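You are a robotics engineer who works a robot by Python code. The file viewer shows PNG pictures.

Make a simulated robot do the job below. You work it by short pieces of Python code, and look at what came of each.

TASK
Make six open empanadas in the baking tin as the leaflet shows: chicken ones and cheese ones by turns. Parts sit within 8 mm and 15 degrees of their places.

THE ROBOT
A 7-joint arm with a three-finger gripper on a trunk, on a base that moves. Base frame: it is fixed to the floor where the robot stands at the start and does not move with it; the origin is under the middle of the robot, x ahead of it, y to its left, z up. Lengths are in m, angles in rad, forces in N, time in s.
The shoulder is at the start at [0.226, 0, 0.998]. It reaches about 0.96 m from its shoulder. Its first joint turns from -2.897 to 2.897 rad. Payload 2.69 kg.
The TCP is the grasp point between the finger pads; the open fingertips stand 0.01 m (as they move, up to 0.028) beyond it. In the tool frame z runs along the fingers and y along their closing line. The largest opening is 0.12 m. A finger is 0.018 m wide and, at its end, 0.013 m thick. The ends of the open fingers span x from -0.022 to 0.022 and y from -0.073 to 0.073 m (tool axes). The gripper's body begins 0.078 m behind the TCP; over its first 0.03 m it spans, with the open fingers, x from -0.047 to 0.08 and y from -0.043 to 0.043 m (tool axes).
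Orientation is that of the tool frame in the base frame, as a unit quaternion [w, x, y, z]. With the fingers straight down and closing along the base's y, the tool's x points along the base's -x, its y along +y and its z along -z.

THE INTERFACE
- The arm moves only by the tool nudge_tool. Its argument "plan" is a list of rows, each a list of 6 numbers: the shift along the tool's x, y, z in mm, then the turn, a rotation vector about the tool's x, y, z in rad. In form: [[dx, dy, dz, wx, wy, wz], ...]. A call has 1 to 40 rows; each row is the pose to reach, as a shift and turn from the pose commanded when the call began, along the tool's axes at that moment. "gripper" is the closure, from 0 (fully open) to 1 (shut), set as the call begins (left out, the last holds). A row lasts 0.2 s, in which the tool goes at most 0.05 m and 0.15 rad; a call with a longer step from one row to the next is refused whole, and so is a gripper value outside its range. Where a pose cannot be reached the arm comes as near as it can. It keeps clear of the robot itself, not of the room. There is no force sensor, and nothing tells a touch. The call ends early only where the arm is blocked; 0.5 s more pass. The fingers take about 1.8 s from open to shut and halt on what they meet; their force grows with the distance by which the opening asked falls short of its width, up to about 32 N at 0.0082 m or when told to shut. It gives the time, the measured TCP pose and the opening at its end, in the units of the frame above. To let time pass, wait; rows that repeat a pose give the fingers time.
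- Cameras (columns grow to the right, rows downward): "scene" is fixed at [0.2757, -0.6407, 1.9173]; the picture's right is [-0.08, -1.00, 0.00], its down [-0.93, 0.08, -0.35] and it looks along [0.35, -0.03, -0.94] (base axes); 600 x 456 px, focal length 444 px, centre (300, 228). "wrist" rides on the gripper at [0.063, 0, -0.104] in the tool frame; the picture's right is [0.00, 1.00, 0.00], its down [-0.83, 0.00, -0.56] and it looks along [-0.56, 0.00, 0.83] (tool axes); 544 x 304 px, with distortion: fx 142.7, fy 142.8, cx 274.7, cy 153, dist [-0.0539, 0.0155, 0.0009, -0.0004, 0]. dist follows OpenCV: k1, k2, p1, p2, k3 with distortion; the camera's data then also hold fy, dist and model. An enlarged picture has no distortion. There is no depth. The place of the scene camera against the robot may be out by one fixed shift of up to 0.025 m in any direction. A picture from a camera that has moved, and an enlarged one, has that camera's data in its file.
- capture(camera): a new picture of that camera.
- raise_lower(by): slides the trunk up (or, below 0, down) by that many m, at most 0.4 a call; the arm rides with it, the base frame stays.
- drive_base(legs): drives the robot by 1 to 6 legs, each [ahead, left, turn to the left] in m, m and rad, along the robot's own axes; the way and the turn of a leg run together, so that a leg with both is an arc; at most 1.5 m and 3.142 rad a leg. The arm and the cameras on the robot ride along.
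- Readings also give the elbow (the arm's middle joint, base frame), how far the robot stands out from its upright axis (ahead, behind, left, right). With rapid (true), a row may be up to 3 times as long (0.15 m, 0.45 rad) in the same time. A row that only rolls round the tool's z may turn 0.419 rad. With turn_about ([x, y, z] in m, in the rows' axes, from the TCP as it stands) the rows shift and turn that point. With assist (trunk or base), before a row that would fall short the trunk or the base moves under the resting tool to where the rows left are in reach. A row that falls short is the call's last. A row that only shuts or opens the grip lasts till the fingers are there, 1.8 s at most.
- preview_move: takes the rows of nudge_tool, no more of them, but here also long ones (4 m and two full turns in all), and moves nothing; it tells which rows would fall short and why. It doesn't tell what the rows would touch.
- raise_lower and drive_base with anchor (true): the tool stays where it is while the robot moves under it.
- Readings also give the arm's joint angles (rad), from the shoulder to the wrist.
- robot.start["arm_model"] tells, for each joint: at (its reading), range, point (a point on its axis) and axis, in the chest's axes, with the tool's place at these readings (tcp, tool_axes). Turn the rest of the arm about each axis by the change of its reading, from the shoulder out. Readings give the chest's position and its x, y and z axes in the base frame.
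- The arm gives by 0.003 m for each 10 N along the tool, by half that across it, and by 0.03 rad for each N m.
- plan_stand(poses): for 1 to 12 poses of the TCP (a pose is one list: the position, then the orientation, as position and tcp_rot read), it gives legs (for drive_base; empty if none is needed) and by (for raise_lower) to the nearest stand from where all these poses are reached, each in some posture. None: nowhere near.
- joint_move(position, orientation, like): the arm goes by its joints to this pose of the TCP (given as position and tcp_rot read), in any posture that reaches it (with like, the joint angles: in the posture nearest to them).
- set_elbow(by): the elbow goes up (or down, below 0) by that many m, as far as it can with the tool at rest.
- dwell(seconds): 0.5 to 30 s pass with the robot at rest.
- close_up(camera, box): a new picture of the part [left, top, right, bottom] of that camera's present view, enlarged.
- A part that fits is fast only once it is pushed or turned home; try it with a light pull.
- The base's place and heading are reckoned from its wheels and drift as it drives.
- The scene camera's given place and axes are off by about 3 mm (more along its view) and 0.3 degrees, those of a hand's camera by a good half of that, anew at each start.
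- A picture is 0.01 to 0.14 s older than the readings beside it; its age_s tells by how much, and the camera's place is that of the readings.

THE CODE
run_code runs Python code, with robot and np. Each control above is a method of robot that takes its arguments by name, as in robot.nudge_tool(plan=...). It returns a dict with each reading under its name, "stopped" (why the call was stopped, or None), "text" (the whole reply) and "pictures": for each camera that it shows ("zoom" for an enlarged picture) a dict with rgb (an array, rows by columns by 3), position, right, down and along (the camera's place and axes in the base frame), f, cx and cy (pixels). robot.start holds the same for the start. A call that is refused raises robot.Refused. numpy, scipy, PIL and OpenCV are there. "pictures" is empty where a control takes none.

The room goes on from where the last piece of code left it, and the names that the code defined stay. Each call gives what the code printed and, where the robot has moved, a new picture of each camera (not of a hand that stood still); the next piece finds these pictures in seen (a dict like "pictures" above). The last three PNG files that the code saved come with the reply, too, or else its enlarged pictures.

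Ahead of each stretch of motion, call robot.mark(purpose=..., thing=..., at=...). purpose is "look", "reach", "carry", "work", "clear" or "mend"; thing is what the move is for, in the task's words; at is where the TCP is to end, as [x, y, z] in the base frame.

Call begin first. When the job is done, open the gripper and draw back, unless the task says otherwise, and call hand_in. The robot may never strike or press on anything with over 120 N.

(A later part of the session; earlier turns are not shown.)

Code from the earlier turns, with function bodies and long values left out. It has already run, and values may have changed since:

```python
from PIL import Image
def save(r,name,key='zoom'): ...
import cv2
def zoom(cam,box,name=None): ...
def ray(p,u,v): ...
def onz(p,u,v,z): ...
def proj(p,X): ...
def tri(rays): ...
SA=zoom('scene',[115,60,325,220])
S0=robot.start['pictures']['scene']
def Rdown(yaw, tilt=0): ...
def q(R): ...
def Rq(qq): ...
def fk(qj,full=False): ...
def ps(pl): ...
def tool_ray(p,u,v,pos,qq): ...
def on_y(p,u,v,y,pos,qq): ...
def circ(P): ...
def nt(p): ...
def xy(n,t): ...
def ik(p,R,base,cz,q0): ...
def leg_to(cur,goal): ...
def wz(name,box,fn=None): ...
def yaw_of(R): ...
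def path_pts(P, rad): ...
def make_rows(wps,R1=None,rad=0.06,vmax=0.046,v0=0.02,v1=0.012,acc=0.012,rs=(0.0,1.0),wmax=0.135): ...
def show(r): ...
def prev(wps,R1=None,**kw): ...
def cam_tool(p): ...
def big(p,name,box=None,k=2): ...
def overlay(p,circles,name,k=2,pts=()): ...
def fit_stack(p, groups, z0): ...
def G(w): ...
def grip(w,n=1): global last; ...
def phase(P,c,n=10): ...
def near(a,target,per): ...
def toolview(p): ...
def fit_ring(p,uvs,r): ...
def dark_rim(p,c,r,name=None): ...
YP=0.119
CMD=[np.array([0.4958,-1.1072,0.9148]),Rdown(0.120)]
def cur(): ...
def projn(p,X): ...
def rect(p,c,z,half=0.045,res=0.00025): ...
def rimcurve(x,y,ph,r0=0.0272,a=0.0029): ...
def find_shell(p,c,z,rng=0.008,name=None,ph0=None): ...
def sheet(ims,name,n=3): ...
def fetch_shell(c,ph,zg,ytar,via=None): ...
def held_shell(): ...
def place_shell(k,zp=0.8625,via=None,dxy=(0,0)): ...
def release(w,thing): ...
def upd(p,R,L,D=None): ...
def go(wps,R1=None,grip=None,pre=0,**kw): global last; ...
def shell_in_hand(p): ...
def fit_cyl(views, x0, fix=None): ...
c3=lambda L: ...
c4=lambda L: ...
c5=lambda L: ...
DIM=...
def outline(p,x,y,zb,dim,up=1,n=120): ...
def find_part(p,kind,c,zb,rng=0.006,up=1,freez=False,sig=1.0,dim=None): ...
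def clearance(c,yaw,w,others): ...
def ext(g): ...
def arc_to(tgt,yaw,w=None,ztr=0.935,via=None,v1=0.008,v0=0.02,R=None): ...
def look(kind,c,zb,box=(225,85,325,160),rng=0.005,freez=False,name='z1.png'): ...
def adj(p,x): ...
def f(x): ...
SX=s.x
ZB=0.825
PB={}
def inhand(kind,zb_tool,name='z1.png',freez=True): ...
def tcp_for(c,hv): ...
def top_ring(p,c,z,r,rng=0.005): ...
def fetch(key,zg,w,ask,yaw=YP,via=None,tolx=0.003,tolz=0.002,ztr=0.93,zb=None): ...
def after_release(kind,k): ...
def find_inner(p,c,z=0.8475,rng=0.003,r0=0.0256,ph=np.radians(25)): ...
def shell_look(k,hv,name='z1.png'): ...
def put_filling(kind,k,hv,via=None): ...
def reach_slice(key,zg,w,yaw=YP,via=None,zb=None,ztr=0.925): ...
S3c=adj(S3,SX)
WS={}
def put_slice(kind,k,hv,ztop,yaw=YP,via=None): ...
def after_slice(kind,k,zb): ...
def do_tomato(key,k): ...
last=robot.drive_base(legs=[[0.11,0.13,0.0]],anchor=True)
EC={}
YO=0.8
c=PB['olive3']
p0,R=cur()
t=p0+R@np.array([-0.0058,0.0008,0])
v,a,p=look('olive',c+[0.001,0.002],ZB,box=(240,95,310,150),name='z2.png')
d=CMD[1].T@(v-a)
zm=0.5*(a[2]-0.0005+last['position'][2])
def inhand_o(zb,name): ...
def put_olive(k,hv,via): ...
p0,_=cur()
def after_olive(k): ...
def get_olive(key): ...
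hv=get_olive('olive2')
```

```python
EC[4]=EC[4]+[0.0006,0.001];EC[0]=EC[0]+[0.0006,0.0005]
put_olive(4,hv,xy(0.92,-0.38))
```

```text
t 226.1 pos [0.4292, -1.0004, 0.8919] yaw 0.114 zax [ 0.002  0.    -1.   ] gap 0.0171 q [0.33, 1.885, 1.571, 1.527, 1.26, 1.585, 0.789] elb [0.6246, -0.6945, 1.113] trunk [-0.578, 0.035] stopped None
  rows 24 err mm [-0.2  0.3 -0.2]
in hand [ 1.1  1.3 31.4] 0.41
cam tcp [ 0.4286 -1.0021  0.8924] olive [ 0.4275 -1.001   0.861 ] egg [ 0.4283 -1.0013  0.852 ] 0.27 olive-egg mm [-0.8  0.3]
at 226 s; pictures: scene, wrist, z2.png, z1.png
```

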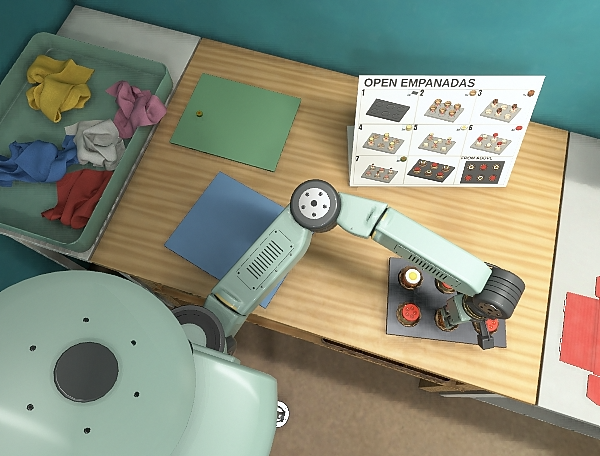

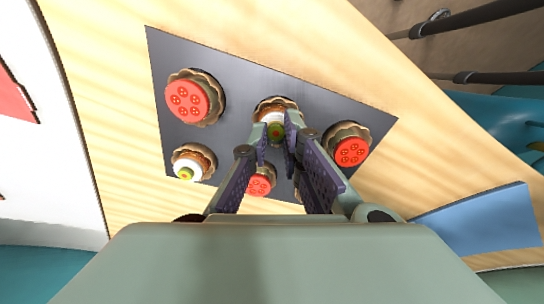

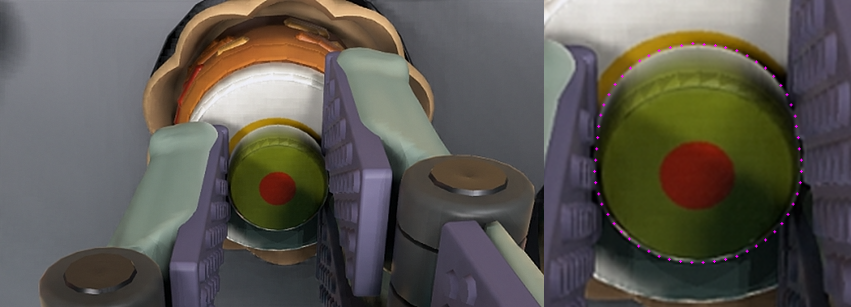

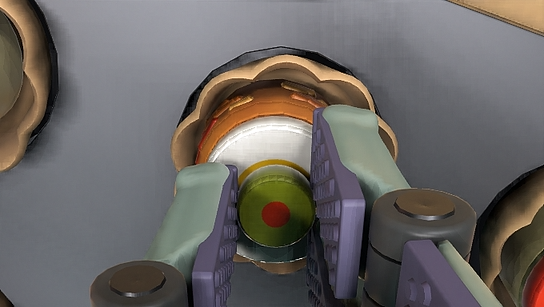

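```python
release(0.038,'olive');after_olive(4)
hv=get_olive('olive1')
if hv is not None and last['finger_gap']>0.015: put_olive(0,hv,xy(0.92,-0.38))
```

```text
t 226.8 pos [0.4293, -1.0004, 0.8919] yaw 0.114 zax [ 0.002  0.    -1.   ] gap 0.0372 q [0.33, 1.885, 1.571, 1.527, 1.26, 1.585, 0.789] elb [0.6246, -0.6945, 1.113] trunk [-0.578, 0.035] stopped None
egg [ 0.4283 -1.0011  0.852 ] 0.62 olive [ 0.4266 -1.0007  0.86  ] 0.57 off [-1.7  0.5]
t 232.1 pos [1.0555, -0.407, 0.8568] yaw 0.799 zax [ 0.003 -0.001 -1.   ] gap 0.0372 q [-0.904, 1.7, 1.532, 0.923, 1.491, 1.677, 1.937] elb [0.7144, -0.3012, 1.0497] trunk [-0.578, 0.035] stopped None
  rows 24 err mm [-0.1  0.4  1.3]
olive at [ 1.0543 -0.409   0.825 ] score 0.28 cam tcp [ 1.0556 -0.4074  0.8558] in tool mm [ 2.1 -0.1 30.8]
0.8560445224902227
t 232.8 pos [1.0552, -0.4067, 0.8563] yaw 0.801 zax [ 0.  0. -1.] gap 0.0175 q [-0.906, 1.698, 1.531, 0.923, 1.491, 1.677, 1.937] elb [0.7105, -0.2974, 1.0474] trunk [-0.578, 0.035] stopped None
in hand [ 1.6  1.3 31.3] 0.32
t 237.6 pos [0.5338, -0.9313, 0.8912] yaw 0.118 zax [-0.002 -0.002 -1.   ] gap 0.0175 q [-0.005, 1.873, 1.508, 1.735, 1.264, 1.58, 0.902] elb [0.691, -0.6063, 1.1111] trunk [-0.578, 0.035] stopped None
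  rows 22 err mm [-0.7 -1.9 -0.8]
in hand [ 1.4  1.3 31.3] 0.39
cam tcp [ 0.5337 -0.9308  0.8914] olive [ 0.5322 -0.9298  0.8601] egg [ 0.5318 -0.9284  0.852 ] 0.25 olive-egg mm [ 0.4 -1.4]
at 238 s; pictures: scene, wrist, z3.png, z2.png, z1.png
```

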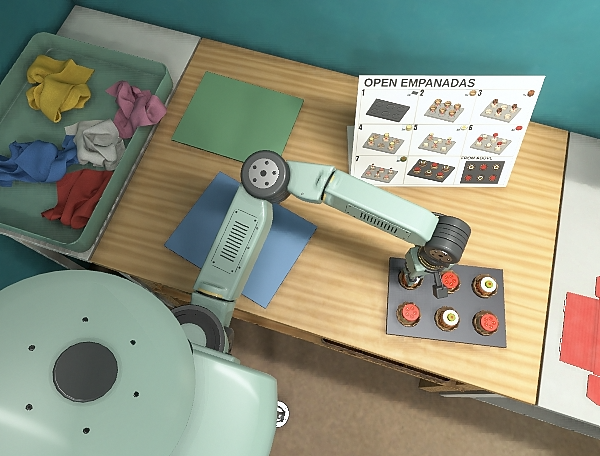

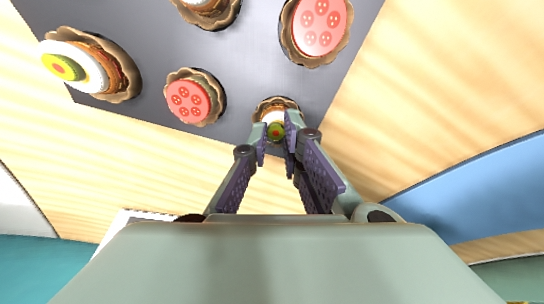

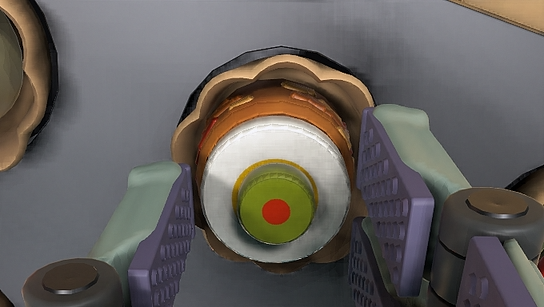

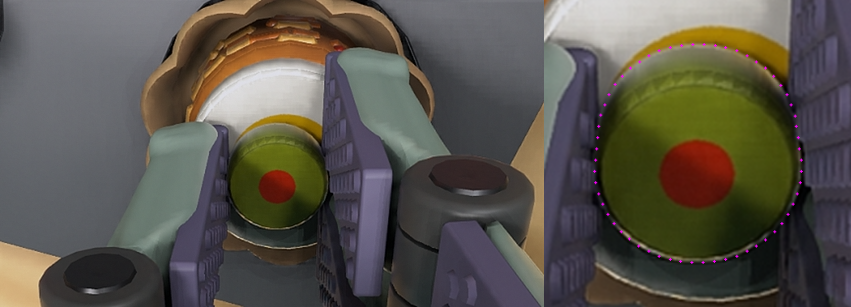

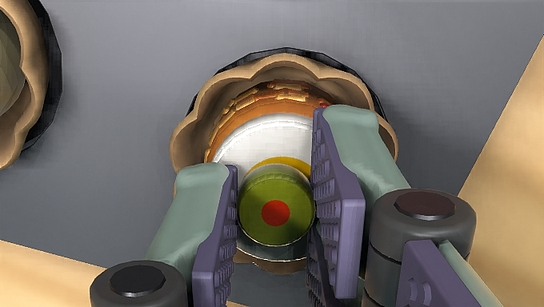

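```python
robot.mark(purpose='clear',thing='olive',at=[0.56,-0.74,1.02])
grip(0.040);after_olive(0)
GB=adj(zoom('scene',[115,60,325,220],'z1.png'),SX)
Image.fromarray(np.hstack([SA['rgb'],GB['rgb']])).save('z1.png')
```

```text
t 238.4 pos [0.5352, -0.9303, 0.8915] yaw 0.118 zax [-0.002 -0.002 -1.   ] gap 0.0397 q [-0.005, 1.874, 1.506, 1.735, 1.264, 1.58, 0.902] elb [0.691, -0.6079, 1.11] trunk [-0.578, 0.035] stopped None
egg [ 0.5323 -0.93    0.852 ] 0.74 olive [ 0.5322 -0.9313  0.86  ] 0.51 off [-0.1 -1.4]
at 238 s; pictures: scene, wrist, z3.png, z1.png
```

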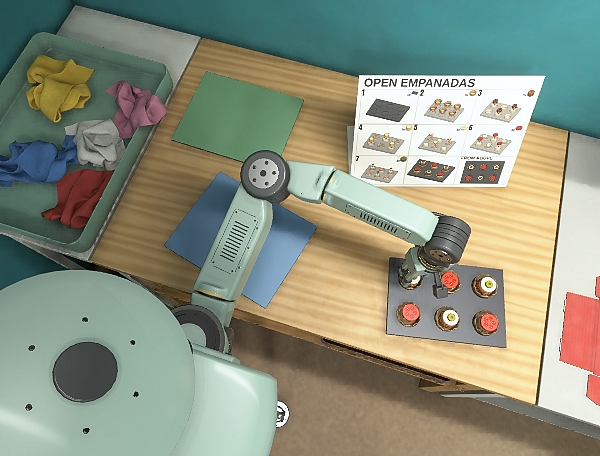

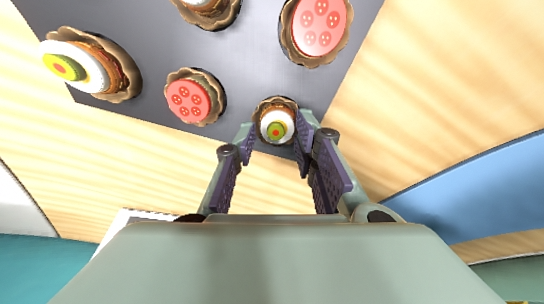

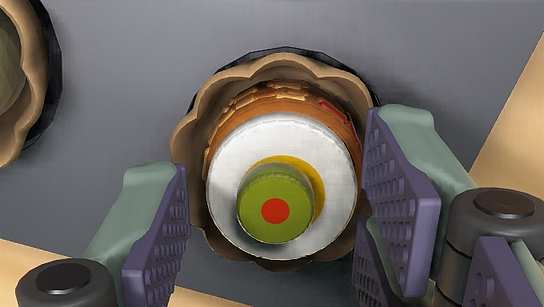

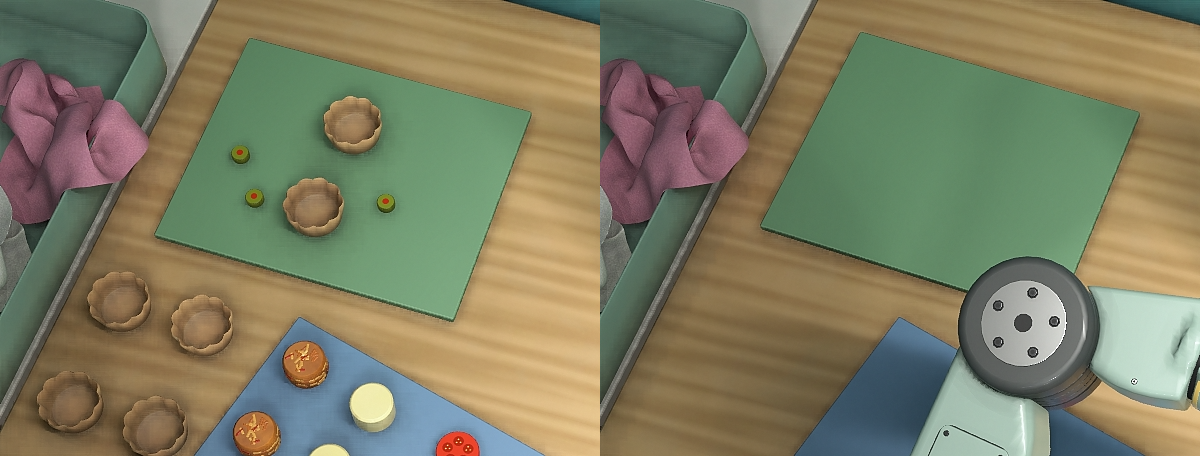

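```python
p0,_=cur();end=np.r_[xy(0.88,-0.47),1.0]
robot.mark(purpose='clear',thing='baking tin',at=end.tolist())
go([np.r_[p0[:2],0.98],end],Rdown(YP),grip=0.0,rad=0.05)
FT=adj(zoom('scene',[385,255,510,350],'z1.png'),SX)
FW=wz('FW',[20,40,215,170],'z2.png')
print('board',[ (onz(GB,*b,ZB)-onz(adj(SA,SX),*a,ZB))[:2] for a,b in [((250,38),(261,32)),((531,112),(539,113)),((156,236),(162,226))]])
print('tin',[ (onz(FT,*b,0.833)-onz(S3c,*a,0.833))[:2] for a,b in [((62,50),(25,10)),((529,101),(567,69)),((544,424),(583,443))]])
ims=[]
for k in range(6):
    u,v=proj(S0,np.r_[WS[k],0.85]);Z=adj(zoom('scene',[u-28,v-22,u+32,v+23]),SX)
    vs,s,_=find_shell(Z,WS[k],0.8475,rng=0.004);o=[('shell',((vs[:2]-WS[k])*1000).round(1))]
    top='egg' if k%2==0 else 'tomato'
    vp,s2,im=find_part(Z,top,WS[k],0.852,rng=0.005,sig=2);o.append((top,((vp[:2]-WS[k])*1000).round(1),round(float(s2),2)))
    if k%2==0:
        vo,s3,_=find_part(Z,'olive',vp,0.860,rng=0.004,sig=2);o.append(('olive',((vo[:2]-WS[k])*1000).round(1),round(float(s3),2)))
    print(k,o);ims.append(cv2.resize(Z['rgb'],(400,304)))
sheet(ims,'z3.png')
```

```text
t 240.7 pos [0.639, -0.7659, 0.9983] yaw 0.116 zax [-0.002 -0.004 -1.   ] gap 0.12 q [-0.541, 1.915, 1.164, 1.934, 1.096, 1.794, 1.126] elb [0.7213, -0.4261, 1.1358] trunk [-0.578, 0.035] stopped None
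  rows 9 err mm [-0.2  0.1 -1.7]
board [array([ 0.0068, -0.0115]), array([-0.0019, -0.008 ]), array([ 0.0109, -0.0056])]
tin [array([-0.0003, -0.0005]), array([-0.0002, -0.0007]), array([ 0.0002, -0.    ])]
0 [('shell', array([-1., -1.])), ('egg', array([-1.1, -2.1]), 0.59), ('olive', array([-1.1, -3.4]), 0.61)]
1 [('shell', array([-0.2, -1.8])), ('tomato', array([-0.7, -1.1]), 0.69)]
2 [('shell', array([-0.2, -1.2])), ('egg', array([-0.6, -2.6]), 0.59), ('olive', array([-2.2, -1.2]), 0.64)]
3 [('shell', array([0.2, 2. ])), ('tomato', array([ 1.6, -0.3]), 0.7)]
4 [('shell', array([-0.6,  0.4])), ('egg', array([-0.3, -2.6]), 0.59), ('olive', array([-1.6, -1.7]), 0.62)]
5 [('shell', array([ 0.5, -0.3])), ('tomato', array([-1.3, -1.5]), 0.67)]
at 241 s; pictures: scene, wrist, z1.png, z2.png, z3.png
```

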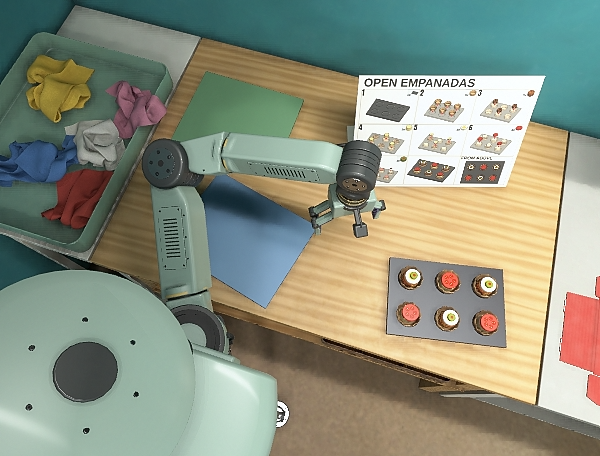

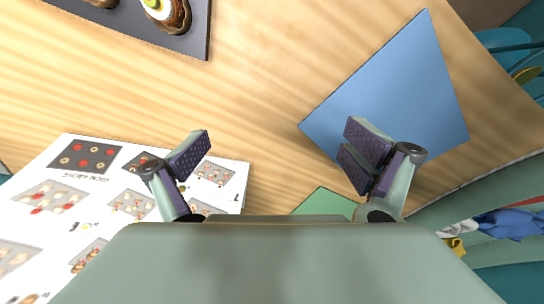

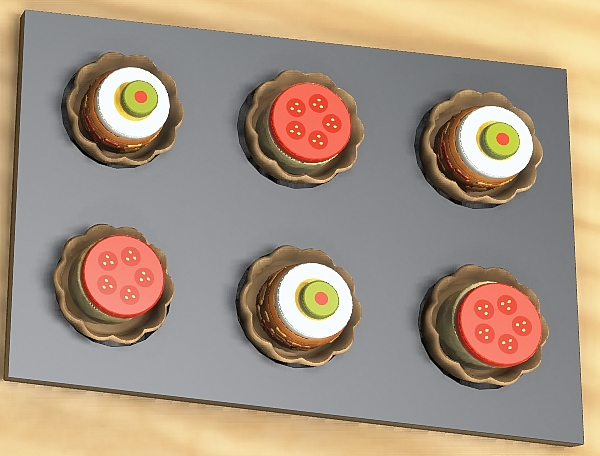

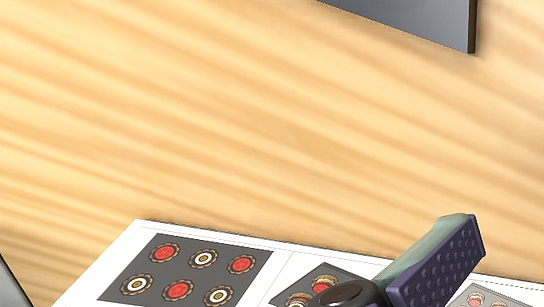

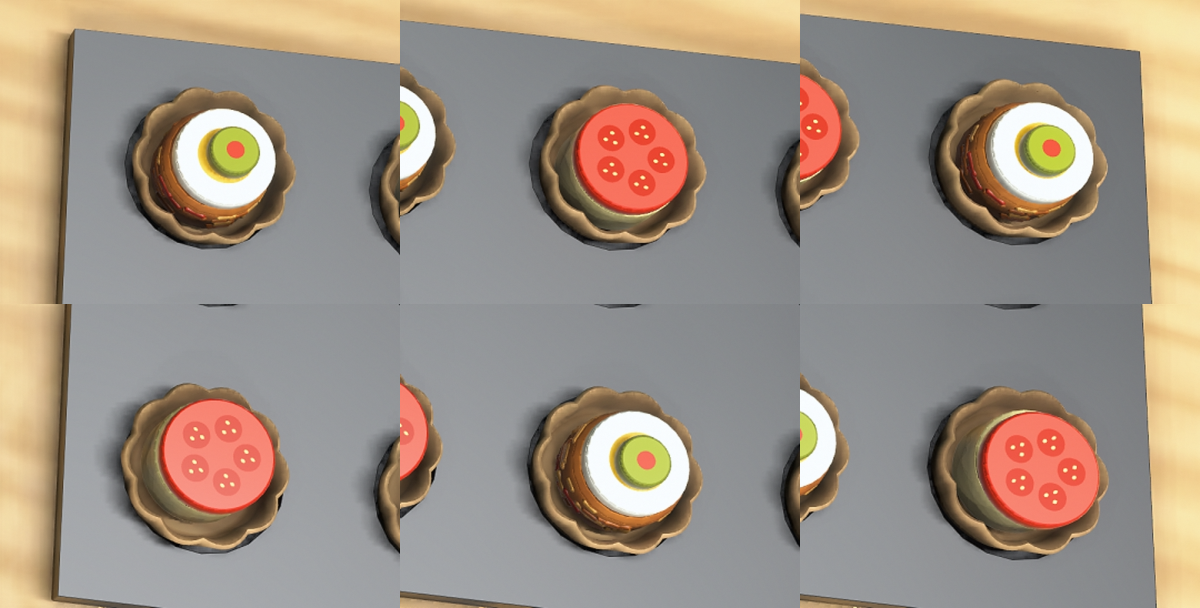

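Request:
hand_in()

```text
Handed in.
```

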